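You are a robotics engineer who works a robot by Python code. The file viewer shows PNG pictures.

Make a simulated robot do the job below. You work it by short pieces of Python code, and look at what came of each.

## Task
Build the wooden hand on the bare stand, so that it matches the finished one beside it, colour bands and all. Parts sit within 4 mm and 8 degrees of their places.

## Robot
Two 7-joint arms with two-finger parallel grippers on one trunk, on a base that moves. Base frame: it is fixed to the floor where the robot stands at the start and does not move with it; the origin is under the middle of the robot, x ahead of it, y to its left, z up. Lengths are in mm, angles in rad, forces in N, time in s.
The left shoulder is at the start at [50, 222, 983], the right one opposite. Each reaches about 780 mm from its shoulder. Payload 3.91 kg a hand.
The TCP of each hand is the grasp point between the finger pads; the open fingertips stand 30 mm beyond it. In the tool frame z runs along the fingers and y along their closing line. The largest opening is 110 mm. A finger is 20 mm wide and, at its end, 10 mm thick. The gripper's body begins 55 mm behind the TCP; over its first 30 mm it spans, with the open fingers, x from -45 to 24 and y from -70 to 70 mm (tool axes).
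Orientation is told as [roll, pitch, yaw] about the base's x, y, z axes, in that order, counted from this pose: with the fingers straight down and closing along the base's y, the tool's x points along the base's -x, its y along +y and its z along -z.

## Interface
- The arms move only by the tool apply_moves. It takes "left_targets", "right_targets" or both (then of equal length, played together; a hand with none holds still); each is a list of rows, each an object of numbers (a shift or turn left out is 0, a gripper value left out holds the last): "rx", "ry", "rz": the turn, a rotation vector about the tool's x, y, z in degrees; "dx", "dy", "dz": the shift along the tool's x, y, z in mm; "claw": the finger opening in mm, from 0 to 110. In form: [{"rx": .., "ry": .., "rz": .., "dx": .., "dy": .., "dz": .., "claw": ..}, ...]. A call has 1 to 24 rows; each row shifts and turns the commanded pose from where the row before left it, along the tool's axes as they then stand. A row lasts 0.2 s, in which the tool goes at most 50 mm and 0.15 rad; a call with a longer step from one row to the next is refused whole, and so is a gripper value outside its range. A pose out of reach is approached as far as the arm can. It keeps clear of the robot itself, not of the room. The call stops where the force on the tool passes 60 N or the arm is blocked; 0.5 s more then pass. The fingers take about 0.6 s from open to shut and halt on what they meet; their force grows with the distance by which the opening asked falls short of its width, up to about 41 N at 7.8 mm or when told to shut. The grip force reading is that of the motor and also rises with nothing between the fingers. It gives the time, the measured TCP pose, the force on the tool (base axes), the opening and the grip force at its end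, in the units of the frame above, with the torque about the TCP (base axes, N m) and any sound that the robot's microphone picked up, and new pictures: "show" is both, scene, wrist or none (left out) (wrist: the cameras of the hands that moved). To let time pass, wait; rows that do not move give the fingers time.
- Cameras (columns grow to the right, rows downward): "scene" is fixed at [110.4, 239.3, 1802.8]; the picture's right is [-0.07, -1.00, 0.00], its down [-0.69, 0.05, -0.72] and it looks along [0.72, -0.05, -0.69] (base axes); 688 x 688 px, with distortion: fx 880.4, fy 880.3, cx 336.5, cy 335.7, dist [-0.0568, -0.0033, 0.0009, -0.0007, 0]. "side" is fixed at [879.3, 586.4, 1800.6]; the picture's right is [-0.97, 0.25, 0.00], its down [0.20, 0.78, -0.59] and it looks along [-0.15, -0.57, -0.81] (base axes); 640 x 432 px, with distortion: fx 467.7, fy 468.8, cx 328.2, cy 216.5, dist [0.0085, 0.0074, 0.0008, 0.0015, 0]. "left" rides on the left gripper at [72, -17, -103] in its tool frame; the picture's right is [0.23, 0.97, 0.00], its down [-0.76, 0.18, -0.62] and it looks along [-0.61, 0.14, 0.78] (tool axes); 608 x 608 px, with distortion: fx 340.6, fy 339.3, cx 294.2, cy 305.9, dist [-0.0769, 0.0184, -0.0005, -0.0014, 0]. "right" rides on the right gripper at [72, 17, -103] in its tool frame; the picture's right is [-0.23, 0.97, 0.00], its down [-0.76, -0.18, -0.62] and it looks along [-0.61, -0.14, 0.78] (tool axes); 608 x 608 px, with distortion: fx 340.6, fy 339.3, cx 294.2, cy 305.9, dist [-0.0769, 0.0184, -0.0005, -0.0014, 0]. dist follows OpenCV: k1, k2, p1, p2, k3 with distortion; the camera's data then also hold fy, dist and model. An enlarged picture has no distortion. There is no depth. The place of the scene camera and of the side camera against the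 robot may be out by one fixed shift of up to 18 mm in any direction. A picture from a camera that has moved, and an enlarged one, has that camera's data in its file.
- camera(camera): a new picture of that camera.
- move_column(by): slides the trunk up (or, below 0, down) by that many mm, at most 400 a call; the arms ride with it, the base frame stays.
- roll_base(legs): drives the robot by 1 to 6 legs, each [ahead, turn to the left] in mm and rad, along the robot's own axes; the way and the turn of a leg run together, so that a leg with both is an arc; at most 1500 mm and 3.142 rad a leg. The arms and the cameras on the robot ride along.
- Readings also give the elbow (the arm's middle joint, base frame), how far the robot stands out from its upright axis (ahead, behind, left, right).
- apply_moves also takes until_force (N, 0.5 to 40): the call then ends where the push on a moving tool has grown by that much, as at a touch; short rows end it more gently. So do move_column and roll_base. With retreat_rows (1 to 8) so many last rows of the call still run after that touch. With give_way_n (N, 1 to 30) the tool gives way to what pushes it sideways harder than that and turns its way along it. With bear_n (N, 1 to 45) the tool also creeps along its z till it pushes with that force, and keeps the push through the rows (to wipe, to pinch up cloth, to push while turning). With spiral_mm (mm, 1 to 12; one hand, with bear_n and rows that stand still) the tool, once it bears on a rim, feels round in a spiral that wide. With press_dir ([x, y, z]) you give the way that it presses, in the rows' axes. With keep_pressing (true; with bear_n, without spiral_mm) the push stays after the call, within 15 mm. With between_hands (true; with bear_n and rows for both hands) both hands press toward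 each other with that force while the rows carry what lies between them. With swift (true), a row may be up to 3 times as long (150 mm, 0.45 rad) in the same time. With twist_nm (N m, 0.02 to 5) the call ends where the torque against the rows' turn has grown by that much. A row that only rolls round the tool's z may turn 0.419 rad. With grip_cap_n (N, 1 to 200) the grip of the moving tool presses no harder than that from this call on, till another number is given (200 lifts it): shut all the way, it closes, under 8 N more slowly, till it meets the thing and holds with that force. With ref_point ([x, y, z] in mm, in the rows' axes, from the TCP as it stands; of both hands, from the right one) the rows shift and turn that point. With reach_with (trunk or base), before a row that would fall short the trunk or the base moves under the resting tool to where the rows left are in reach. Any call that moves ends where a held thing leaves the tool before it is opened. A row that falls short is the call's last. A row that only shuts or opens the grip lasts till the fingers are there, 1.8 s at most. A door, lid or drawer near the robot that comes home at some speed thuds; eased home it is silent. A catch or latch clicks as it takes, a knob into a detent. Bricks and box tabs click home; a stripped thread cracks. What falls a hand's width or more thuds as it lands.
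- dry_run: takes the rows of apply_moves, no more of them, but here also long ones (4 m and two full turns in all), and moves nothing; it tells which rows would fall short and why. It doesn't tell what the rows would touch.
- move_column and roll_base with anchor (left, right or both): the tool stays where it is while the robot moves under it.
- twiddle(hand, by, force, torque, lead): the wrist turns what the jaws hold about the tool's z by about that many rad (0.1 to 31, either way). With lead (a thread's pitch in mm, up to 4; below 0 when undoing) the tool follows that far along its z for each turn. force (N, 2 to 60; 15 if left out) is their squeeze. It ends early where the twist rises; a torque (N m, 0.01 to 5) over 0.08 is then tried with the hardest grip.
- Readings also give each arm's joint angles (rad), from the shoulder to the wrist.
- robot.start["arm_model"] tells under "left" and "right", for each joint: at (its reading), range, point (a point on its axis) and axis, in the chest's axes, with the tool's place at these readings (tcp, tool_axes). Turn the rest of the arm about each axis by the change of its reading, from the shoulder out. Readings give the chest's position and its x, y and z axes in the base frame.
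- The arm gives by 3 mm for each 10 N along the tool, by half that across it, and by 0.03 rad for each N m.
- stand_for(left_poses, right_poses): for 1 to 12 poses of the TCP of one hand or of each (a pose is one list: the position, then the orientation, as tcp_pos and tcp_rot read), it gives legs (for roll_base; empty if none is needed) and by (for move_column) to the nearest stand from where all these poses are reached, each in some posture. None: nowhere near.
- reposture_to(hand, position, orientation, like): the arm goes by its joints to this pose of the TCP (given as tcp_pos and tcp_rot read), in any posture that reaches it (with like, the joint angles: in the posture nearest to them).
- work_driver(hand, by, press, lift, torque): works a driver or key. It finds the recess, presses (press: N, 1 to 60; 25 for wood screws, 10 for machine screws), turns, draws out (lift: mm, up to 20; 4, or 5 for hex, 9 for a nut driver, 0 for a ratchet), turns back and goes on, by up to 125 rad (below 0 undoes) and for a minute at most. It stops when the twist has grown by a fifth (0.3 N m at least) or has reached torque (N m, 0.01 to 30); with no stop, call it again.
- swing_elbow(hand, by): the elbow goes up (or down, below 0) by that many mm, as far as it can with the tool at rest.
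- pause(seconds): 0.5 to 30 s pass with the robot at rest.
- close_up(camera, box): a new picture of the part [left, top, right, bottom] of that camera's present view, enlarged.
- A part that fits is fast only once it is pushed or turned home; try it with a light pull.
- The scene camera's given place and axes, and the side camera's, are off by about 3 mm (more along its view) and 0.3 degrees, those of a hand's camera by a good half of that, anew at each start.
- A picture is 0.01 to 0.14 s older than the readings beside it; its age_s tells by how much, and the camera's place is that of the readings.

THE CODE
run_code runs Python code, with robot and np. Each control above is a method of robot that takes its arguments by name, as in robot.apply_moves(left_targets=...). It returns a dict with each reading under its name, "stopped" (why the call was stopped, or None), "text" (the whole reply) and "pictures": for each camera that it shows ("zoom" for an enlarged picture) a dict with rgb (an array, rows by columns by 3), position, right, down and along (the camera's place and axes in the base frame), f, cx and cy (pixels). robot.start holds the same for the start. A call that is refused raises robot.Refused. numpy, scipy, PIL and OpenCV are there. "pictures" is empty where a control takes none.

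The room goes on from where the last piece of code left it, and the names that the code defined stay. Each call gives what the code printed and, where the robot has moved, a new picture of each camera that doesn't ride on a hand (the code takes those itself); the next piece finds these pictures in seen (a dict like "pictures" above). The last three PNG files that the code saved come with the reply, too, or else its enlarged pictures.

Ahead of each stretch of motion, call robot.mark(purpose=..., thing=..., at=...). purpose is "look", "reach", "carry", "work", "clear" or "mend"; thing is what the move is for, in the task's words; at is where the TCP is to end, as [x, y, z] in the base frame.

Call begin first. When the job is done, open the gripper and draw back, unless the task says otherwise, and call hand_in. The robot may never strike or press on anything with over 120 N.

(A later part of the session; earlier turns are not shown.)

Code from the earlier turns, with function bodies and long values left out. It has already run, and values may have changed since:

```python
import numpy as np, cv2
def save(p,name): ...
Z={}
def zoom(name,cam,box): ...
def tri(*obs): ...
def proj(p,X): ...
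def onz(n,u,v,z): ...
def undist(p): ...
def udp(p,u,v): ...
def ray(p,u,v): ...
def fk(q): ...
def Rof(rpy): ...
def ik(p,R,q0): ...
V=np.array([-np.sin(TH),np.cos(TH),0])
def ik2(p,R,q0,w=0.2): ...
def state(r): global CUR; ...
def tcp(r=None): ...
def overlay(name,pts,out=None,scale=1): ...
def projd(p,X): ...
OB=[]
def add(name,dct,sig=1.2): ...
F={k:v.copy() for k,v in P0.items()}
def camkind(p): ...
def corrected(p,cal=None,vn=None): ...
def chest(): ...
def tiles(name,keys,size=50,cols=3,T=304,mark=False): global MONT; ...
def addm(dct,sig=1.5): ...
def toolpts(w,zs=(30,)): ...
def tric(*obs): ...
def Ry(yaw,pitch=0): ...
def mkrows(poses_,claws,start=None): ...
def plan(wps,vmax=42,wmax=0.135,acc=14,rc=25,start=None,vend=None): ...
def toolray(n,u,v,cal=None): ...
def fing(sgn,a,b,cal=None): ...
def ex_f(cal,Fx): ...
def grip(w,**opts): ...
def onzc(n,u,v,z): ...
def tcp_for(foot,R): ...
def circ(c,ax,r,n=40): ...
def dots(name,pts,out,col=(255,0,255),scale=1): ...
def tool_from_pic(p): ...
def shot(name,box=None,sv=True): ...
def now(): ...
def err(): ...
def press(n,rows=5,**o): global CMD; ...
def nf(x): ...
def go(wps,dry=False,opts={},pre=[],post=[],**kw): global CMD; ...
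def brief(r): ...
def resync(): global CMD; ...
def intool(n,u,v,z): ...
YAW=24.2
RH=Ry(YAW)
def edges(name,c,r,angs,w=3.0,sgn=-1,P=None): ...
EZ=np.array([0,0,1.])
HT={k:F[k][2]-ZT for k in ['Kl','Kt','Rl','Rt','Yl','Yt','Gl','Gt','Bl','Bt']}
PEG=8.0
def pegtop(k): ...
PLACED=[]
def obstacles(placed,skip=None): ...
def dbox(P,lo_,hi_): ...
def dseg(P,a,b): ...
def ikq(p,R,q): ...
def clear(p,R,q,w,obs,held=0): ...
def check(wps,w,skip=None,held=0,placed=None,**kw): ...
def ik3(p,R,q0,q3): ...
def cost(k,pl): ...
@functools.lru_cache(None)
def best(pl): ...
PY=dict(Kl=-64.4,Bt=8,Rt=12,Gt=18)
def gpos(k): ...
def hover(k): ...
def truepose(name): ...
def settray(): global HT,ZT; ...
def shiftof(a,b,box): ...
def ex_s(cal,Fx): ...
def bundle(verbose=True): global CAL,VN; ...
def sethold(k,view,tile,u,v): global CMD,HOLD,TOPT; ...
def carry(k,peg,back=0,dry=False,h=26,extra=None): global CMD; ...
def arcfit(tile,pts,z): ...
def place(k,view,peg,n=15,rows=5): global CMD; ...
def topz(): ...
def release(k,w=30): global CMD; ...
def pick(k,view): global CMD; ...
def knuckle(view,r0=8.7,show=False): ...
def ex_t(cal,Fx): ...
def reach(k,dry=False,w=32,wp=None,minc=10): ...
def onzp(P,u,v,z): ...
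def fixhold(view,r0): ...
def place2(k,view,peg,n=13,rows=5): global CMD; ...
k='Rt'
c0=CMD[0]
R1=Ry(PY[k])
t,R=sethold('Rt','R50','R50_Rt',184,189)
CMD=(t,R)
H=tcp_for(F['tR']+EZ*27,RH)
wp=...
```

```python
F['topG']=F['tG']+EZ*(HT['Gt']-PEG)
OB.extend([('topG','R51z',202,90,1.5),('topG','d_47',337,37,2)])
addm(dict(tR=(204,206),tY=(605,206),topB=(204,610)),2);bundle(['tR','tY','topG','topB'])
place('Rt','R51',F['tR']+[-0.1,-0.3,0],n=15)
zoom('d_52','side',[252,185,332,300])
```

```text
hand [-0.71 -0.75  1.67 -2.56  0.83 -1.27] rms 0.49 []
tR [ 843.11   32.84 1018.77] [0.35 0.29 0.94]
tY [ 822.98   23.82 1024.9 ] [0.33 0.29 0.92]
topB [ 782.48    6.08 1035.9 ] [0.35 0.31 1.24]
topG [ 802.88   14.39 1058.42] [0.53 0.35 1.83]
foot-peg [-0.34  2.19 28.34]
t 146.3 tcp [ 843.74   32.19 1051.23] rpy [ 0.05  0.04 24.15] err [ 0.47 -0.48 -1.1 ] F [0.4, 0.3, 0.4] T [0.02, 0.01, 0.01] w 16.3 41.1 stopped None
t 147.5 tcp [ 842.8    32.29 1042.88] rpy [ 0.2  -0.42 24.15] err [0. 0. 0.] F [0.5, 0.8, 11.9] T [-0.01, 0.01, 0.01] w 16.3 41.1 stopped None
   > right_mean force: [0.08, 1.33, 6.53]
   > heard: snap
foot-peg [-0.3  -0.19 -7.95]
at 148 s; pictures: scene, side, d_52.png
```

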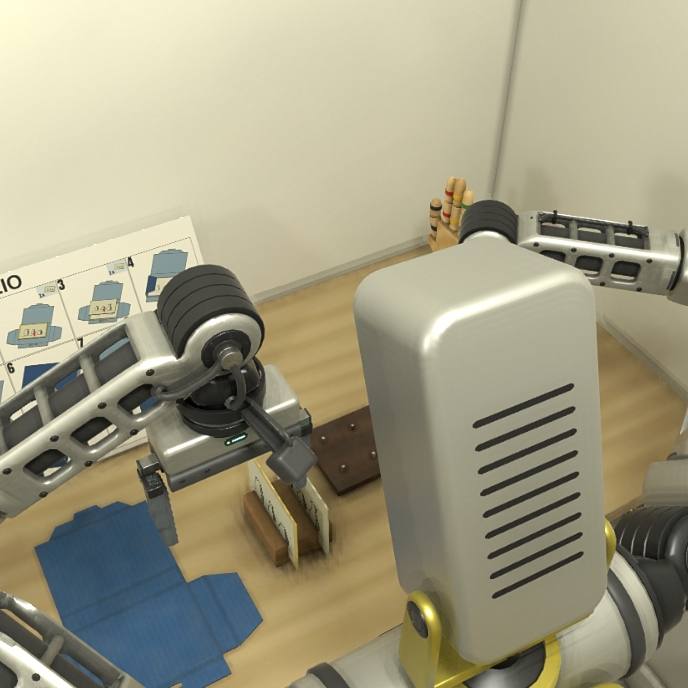

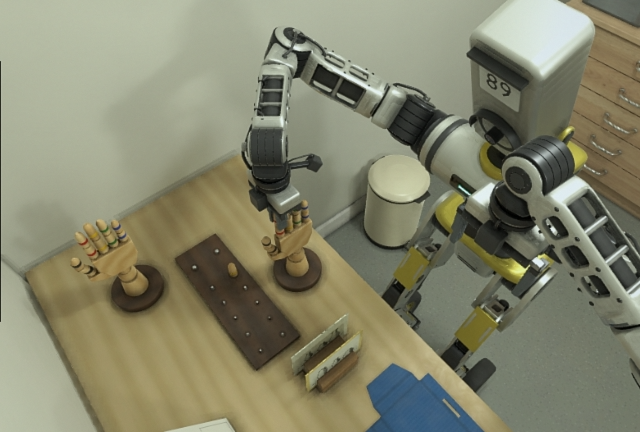

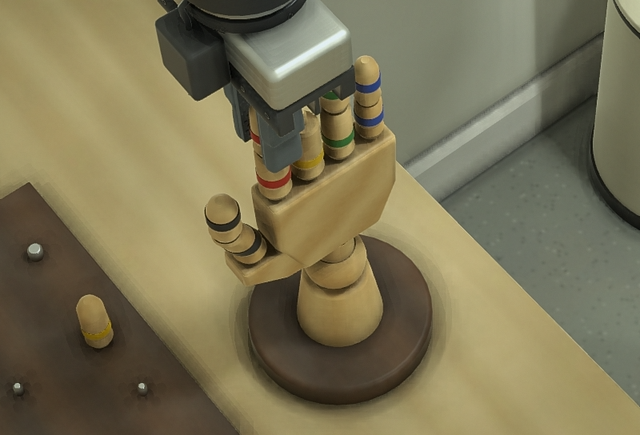

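```python
PLACED.append('Rt')
release('Rt',28)
k='Yt';PY['Yt']=YAW;H=hover(k);c0=CMD[0];R1=Ry(PY[k])
wp=[(c0+EZ*70,RH),(np.r_[(c0*0.1+H*0.9)[:2],c0[2]+50],R1,None,32),(H+EZ*110,R1),(H,R1)]
if reach(k,wp=wp,w=28,minc=15):
    print(CUR['right_joint angles'],clear(gpos(k),R1,ikq(gpos(k),R1,np.array(CUR['right_joint angles'])),32,obstacles(PLACED,k)))
    tiles('R53',['Yt','bigpin','pinG'],cols=3,T=304,size=50)
```

```text
t 148.7 tcp [ 844.15   32.   1043.03] rpy [ 0.3  -0.25 24.13] err [ 1.35 -0.29  0.15] F [-0.3, 0.4, -0.2] T [-0.01, 0.0, -0.01] w 28.0 0.0 stopped None
   > right_mean force: [-1.11, 0.3, 0.0]
14 rows {'fing': (2.3, 'Rt'), 'body': (38.3, 'Kt'), 'cam': (31.0, 'palm'), 'wrist': (52.1, 'Kt'), 'arm': (54.2, 'Kt')} q [ 1.73  0.88 -2.12  1.45  1.74 -1.16  0.52]
t 151.6 tcp [963.23  -1.19 888.61] rpy [-0.18  0.03 24.14] err [-3.41  0.54  1.1 ] F [0.5, -0.1, -0.2] T [0.0, -0.02, -0.02] w 32.1 0.0 stopped None
[1.85, 0.916, -2.082, 1.501, 1.763, -1.304, 0.539] {'fing': (74.7, 'ledge'), 'body': (43.3, 'Kl'), 'cam': (31.0, 'palm'), 'wrist': (52.1, 'Kl'), 'arm': (54.2, 'Kt')}
pred {'Yt': (154, 152), 'bigpin': (460, 154), 'pinG': (760, 154)}
at 152 s; pictures: scene, side, R53_m.png
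```

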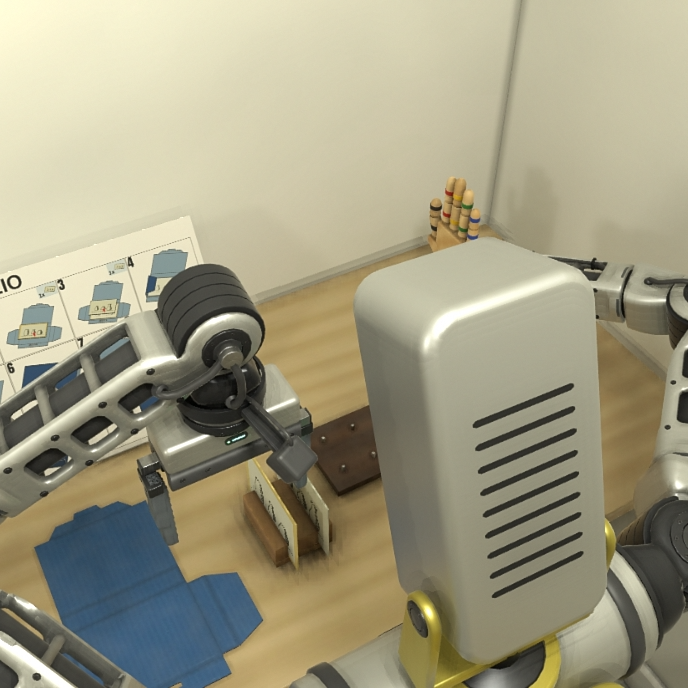

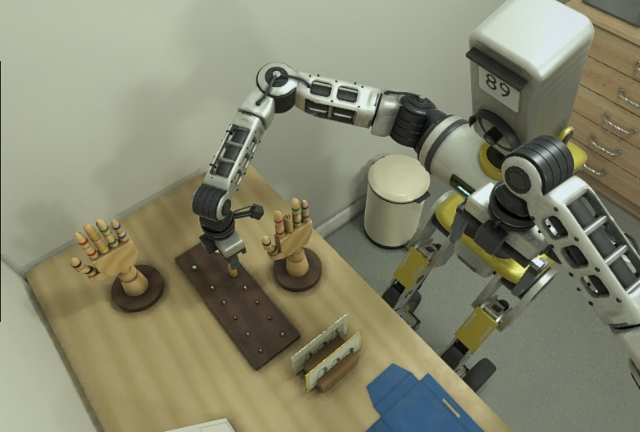

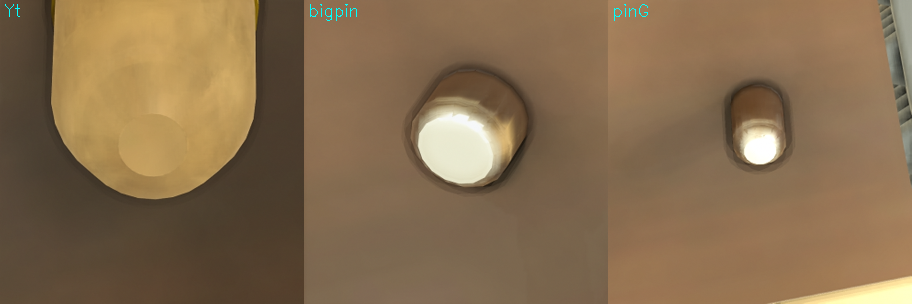

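```python
addm(dict(Yt=(152,145),bigpin=(455,149),pinG=(759,149)),2);bundle(['Yt'])
pick('Yt','R53')
shot('R54z',[235,215,355,335])
tiles('R54',['Yt','bigpin','pinG'],cols=3,T=400,size=60)
```

```text
hand [-0.71 -0.75  1.66 -2.6   0.75 -1.21] rms 0.49 []
Yt [966.63  -1.73 841.53] [0.22 0.23 0.84]
true-cmd [-2.86  0.79  1.01]
t 153.6 tcp [968.71  -1.41 826.66] rpy [ 0.25 -0.02 24.57] err [ 2.16  0.14 -1.15] F [-1.4, 2.1, 0.3] T [0.08, 0.05, -0.01] w 17.3 40.3 stopped None
   > right_mean force: [-0.78, 1.28, 0.2]
pred {'Yt': (197, 197), 'bigpin': (602, 202), 'pinG': (1001, 197)}
at 154 s; pictures: scene, side, R54z.png, R54_m.png
```

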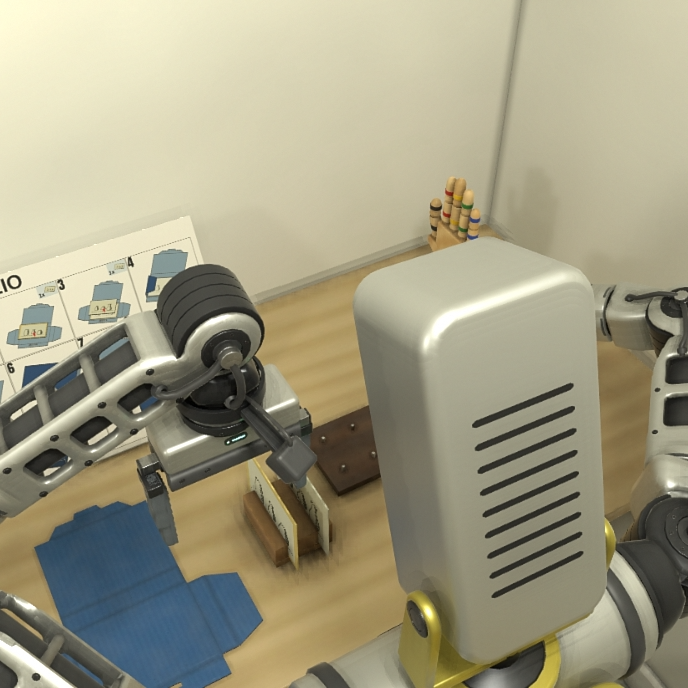

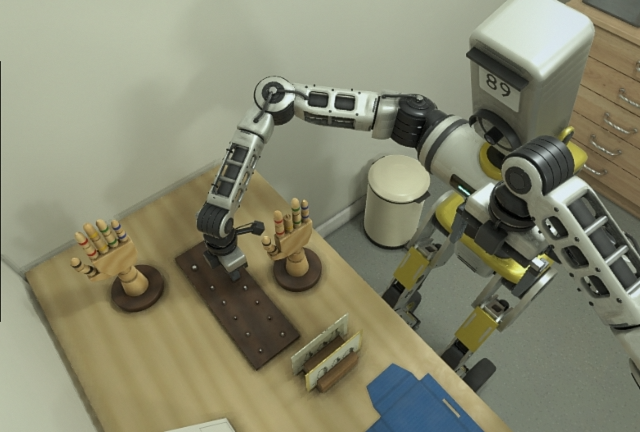

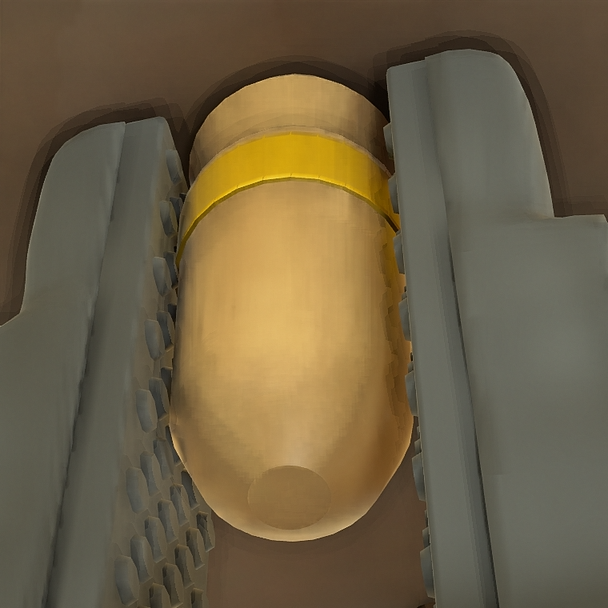

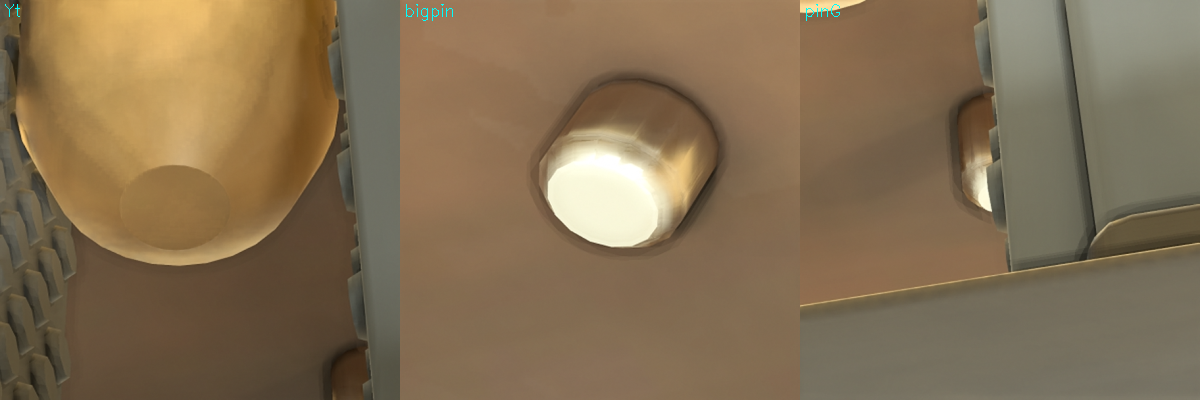

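```python
addm(dict(bigpin=(602,205)),3);addm(dict(Yt=(175,207)),14);bundle(['tY'])
t,R=sethold('Yt','R54','R54_Yt',175,207)
fixhold('R54z',9.0)
CMD=(t,R)
H=tcp_for(F['tY']+EZ*41,RH)
wp=[(t+EZ*13,R,7),(np.r_[t[:2],1050],R),(np.r_[(t*0.65+H*0.35)[:2],H[2]+12],RH),(np.r_[(t*0.1+H*0.9)[:2],H[2]+12],RH),(H,RH)]
if carry('Yt',F['tY'],extra=wp):
    shot('R55z',[205,130,365,290])
    tiles('R55',['tY','topG','topB',('held',now()[0]+now()[1]@TOPT)],cols=2,T=400,size=60)
```

```text
hand [-0.71 -0.74  1.68 -2.53  0.75 -1.24] rms 0.49 []
tY [ 822.98   23.82 1024.9 ] [0.33 0.29 0.92]
true tcp [968.32  -1.27 826.78] top in tool [  1.55  -0.57 -14.73] foot [ 1.56 -0.77 33.02] moved [ 0.53 -0.76 -0.  ]
knuckle [ 1.65 -0.13  9.1 ] 0.06
[ 1.61 -0.13 33.02]
14 rows {'fing': (15.6, 'Gt'), 'body': (39.8, 'Kl'), 'cam': (32.7, 'palm'), 'wrist': (53.8, 'Kl'), 'arm': (57.7, 'Kt'), 'held': (13.6, 'Gt')} q [ 2.35  0.96 -1.91  1.89  2.07 -1.73  0.92]
t 156.8 tcp [ 825.3    24.59 1098.73] rpy [-0.1  0.4 24. ] err [ 0.91 -0.01 -0.19] F [-0.2, -0.3, -0.8] T [0.01, -0.03, 0.03] w 17.3 40.8 stopped None
pred {'tY': (201, 203), 'topG': (600, 199), 'topB': (198, 599)}
at 157 s; pictures: scene, side, R55z.png, R55_m.png
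```

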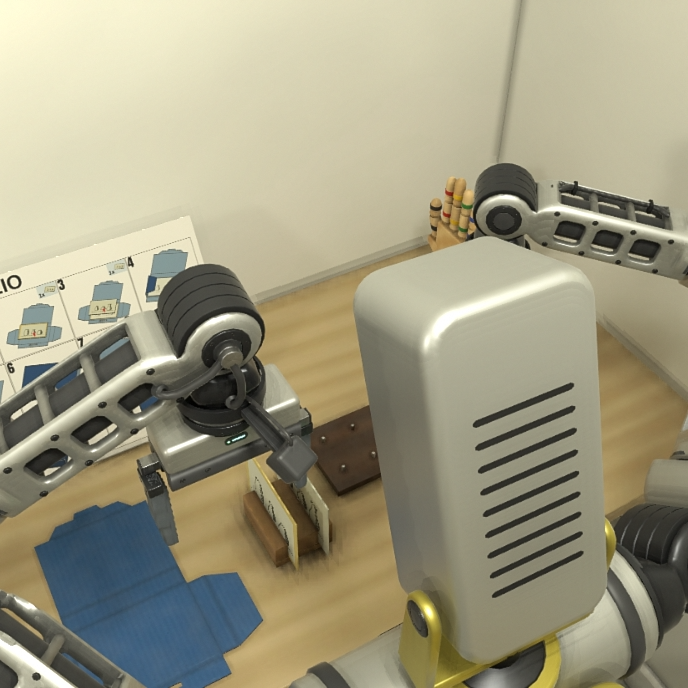

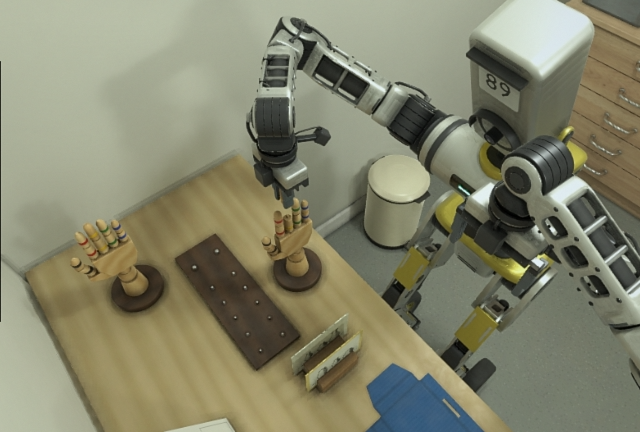

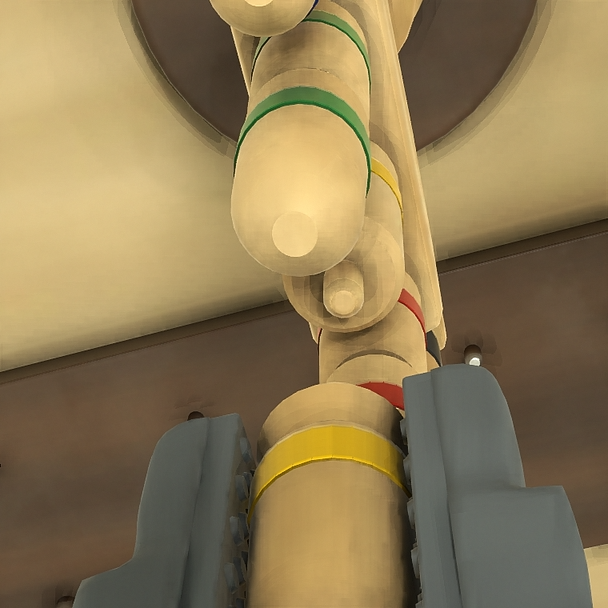

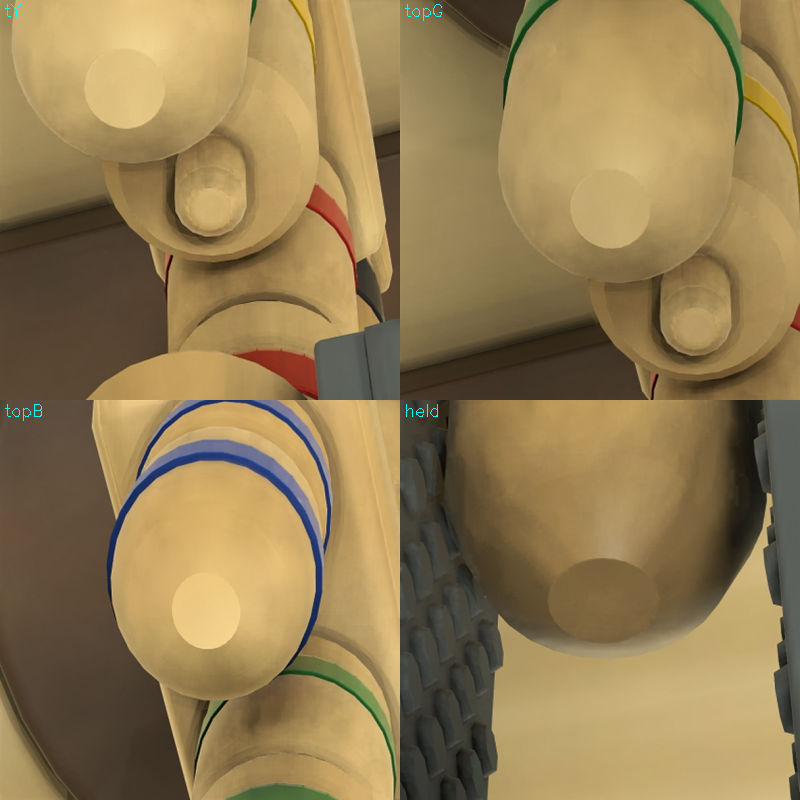

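```python
addm(dict(tY=(208,208),topG=(610,209),topB=(206,611)),2);bundle(['tY','topG','topB'])
place2('Yt','R55',F['tY']+[-0.1,-0.15,0],n=15)
zoom('d_56','side',[252,185,332,300])
```

```text
hand [-0.72 -0.73  1.68 -2.5   0.86 -1.2 ] rms 0.49 []
tY [ 822.97   23.86 1024.91] [0.33 0.29 0.92]
topB [ 782.58    6.13 1035.82] [0.34 0.3  1.23]
topG [ 802.84   14.5  1058.68] [0.48 0.31 1.49]
foot-peg [ 0.35 -0.67 40.99]
t 158.8 tcp [ 824.15   24.4  1059.38] rpy [ 0.06 -0.23 23.9 ] err [-0.13 -0.09 -0.05] F [0.3, 0.5, 0.4] T [0.0, 0.0, -0.02] w 17.3 41.0 stopped None
t 160.1 tcp [ 823.63   25.59 1049.48] rpy [ 0.08 -0.48 23.97] err [0. 0. 0.] F [-0.2, -1.0, 10.7] T [-0.07, -0.02, 0.04] w 17.3 41.0 stopped None
   > right_mean force: [0.46, -0.37, 6.29]
   > heard: snap
foot-peg [-0.42  1.27 -8.45]
at 160 s; pictures: scene, side, d_56.png
```

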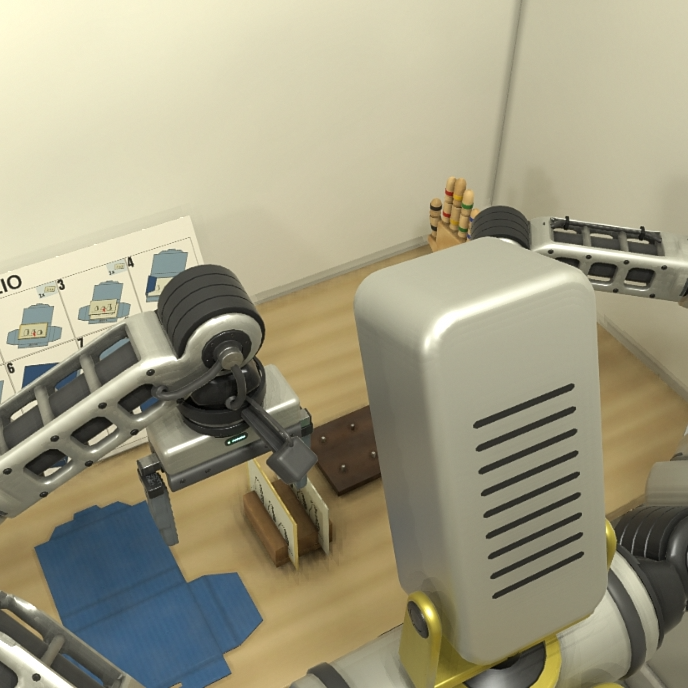

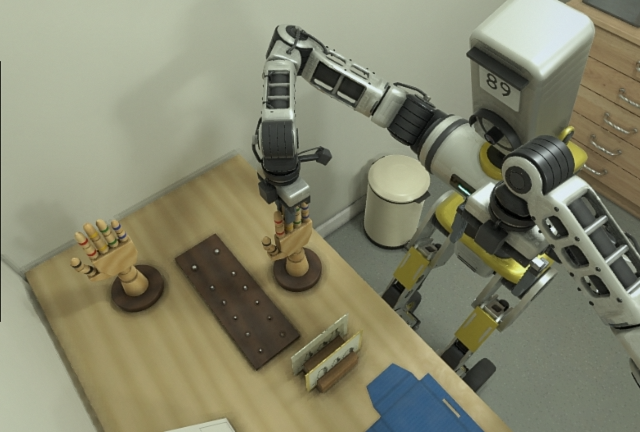

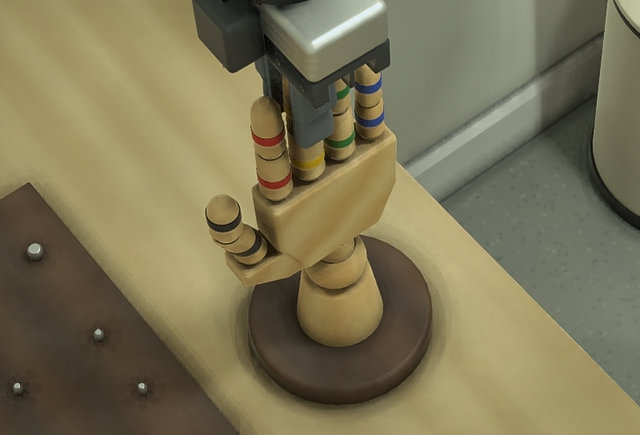

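```python
PLACED.append('Yt')
c0=now()[0];END=np.array([875,-95,1140.])
robot.mark(purpose='clear',thing='wooden hand',at=list(END))
grip(36);CMD=(now()[0]-EZ*6.5,RH);c0=CMD[0]
wp=[(c0+EZ*88,RH),(END,RH,None,70)]
b=check(wp,36,rc=30);q=ikq(END,RH,np.array(CUR['right_joint angles']));c,Rc=chest();el=Rc@fk(q)[2][3]+c;print('elbow v',el@V)
go(wp,dry=True,rc=30)
if el@V>-680: go(wp,rc=30)
zoom('fin_b','side',[245,185,335,300]);zoom('fin_m','side',[62,205,172,320]);shot('fin_h')
```

```text
t 161.0 tcp [ 824.63   24.66 1050.05] rpy [-0.12 -0.41 24.08] err [ 1.   -0.94  0.57] F [-0.2, 0.2, -0.2] T [0.0, 0.0, -0.01] w 36.3 0.0 stopped None
   > right_mean force: [0.03, -0.15, 0.11]
8 rows {'fing': (7.8, 'Yt'), 'body': (37.8, 'Yt'), 'cam': (87.3, 'Yt'), 'wrist': (70.8, 'Yt'), 'arm': (132.8, 'Yt')} q [ 2.43  1.19 -1.89  1.69  1.95 -2.01  0.56]
elbow v -577.4006767346654
8 every row is in reach
t 163.1 tcp [ 873.51  -95.29 1139.72] rpy [ 0.04 -0.58 24.36] err [-1.49 -0.29 -0.28] F [-0.1, 0.2, 0.7] T [0.0, 0.0, 0.0] w 70.1 0.1 stopped None
at 163 s; pictures: scene, side, fin_b.png, fin_m.png, fin_h.png
```

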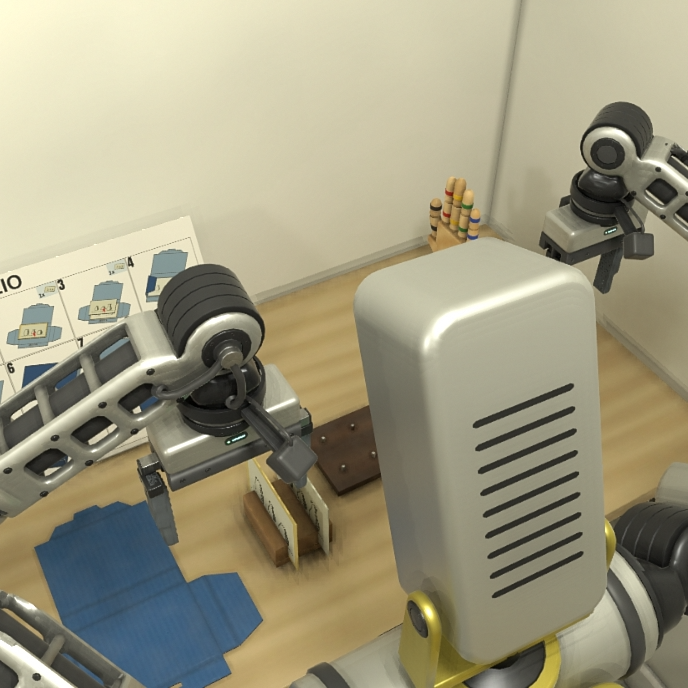

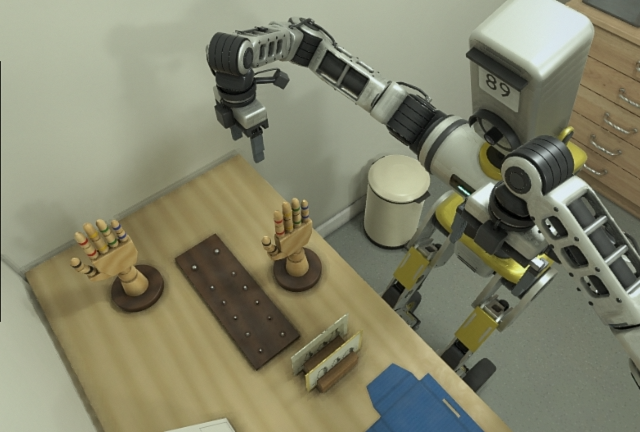

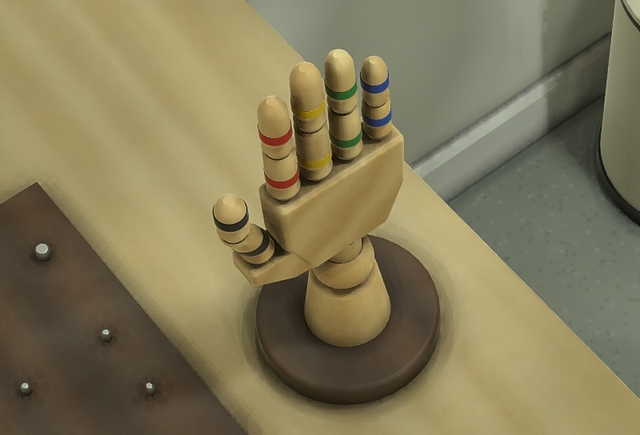

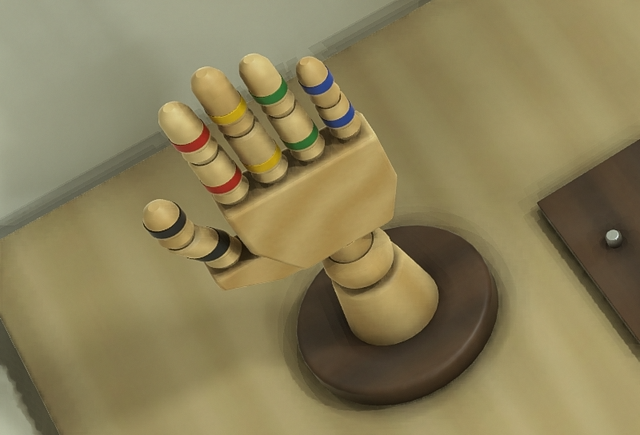

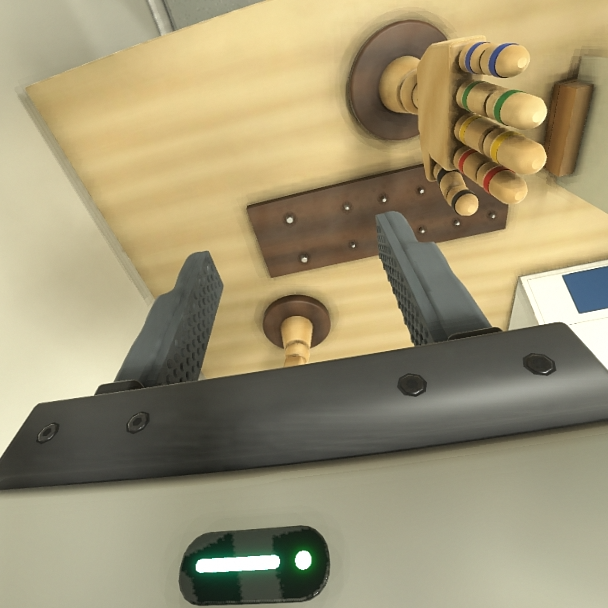

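```python
for f in 'KRY': F['top'+f]=F['t'+f]+EZ*(HT[f+'t']-PEG)
tiles('R57',['topK','topR','topY','topG','topB'],cols=3,T=304,size=50)
zoom('fin_b2','side',[255,192,325,262])
```

```text
pred {'topK': (152, 156), 'topR': (454, 156), 'topY': (758, 153), 'topG': (150, 455), 'topB': (455, 457)}
at 163 s; pictures: R57_m.png, fin_b2.png
```

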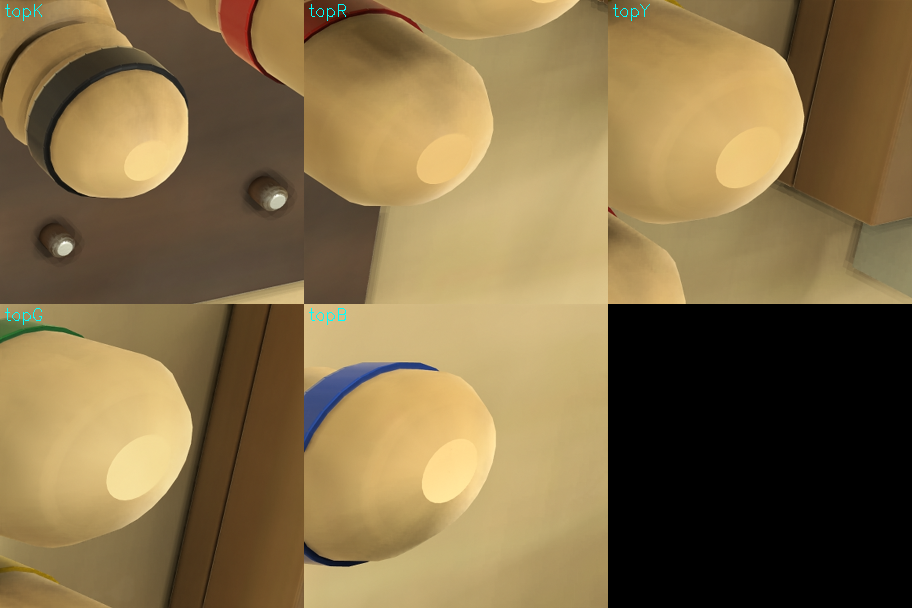

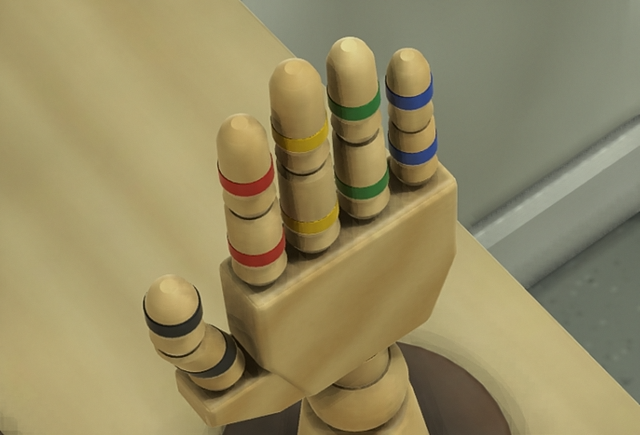

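```python
addm(dict(topK=(145,161),topR=(444,159),topY=(746,157),topG=(138,467),topB=(450,471)),2)
for f,uv in dict(K=(169,285),R=(240,122),Y=(293,67),G=(348,46),B=(407,56)).items(): OB.append(('top'+f,'fin_b2',uv[0],uv[1],2))
bundle(['stand'])
MM={k:tric(('s_hand2',)+a,('d_m1',)+b)[0] for k,a,b in [('K',(228,184),(143,281)),('R',(328,48),(164,126)),('Y',(384,56),(216,73)),('G',(431,127),(291,51)),('B',(474,246),(379,55))]}
mc=np.mean([MM[f] for f in 'RYGB'],0)*[1,1,0];bc=F['stand']*[1,1,0]
for f in 'KRYGB': print(f,'built',F['top'+f]-bc,'model',MM[f]-mc,'diff',np.linalg.norm(F['top'+f]-bc-MM[f]+mc).round(1))
for n,a in (('built',F['topK']-F['topB']),('model',MM['K']-MM['B'])): print(n,np.degrees(np.arctan2(a[1],a[0])).round(1))
Z['Dn']=robot.camera(camera='side')['pictures']['side']
print('model',shiftof('D0','Dn',(68,215,165,312)),'cards',shiftof('D0','Dn',(292,318,362,395)),'tray',shiftof('D0','Dn',(235,345,280,372)),'stand',shiftof('D0','Dn',(275,275,320,294)))
```

```text
hand [-0.73 -0.76  1.66 -2.62  1.04 -1.41] rms 0.48 []
stand [812.56  19.17 864.4 ] [0.27 0.28 0.88]
K built [ 62.26  27.52 992.55] model [ 62.43  28.13 991.46] diff 1.3
R built [  30.08   13.   1053.69] model [  30.6    13.37 1053.16] diff 0.8
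Y built [   9.99    3.92 1064.57] model [  10.51    4.13 1063.67] diff 1.1
G built [  -9.59   -4.72 1058.33] model [ -10.37   -4.35 1057.11] diff 1.5
B built [ -29.97  -13.05 1036.08] model [ -30.73  -13.15 1036.19] diff 0.8
built 23.7
model 23.9
model (np.float32(-0.06), np.float32(0.01), 0.96) cards (np.float32(0.35), np.float32(0.26), 0.91) tray (np.float32(0.26), np.float32(0.18), 0.95) stand (np.float32(0.26), np.float32(0.12), 0.99)
at 163 s; pictures: none, as the robot has not moved
```

Request:
hand_in()

```text
Handed in.
```

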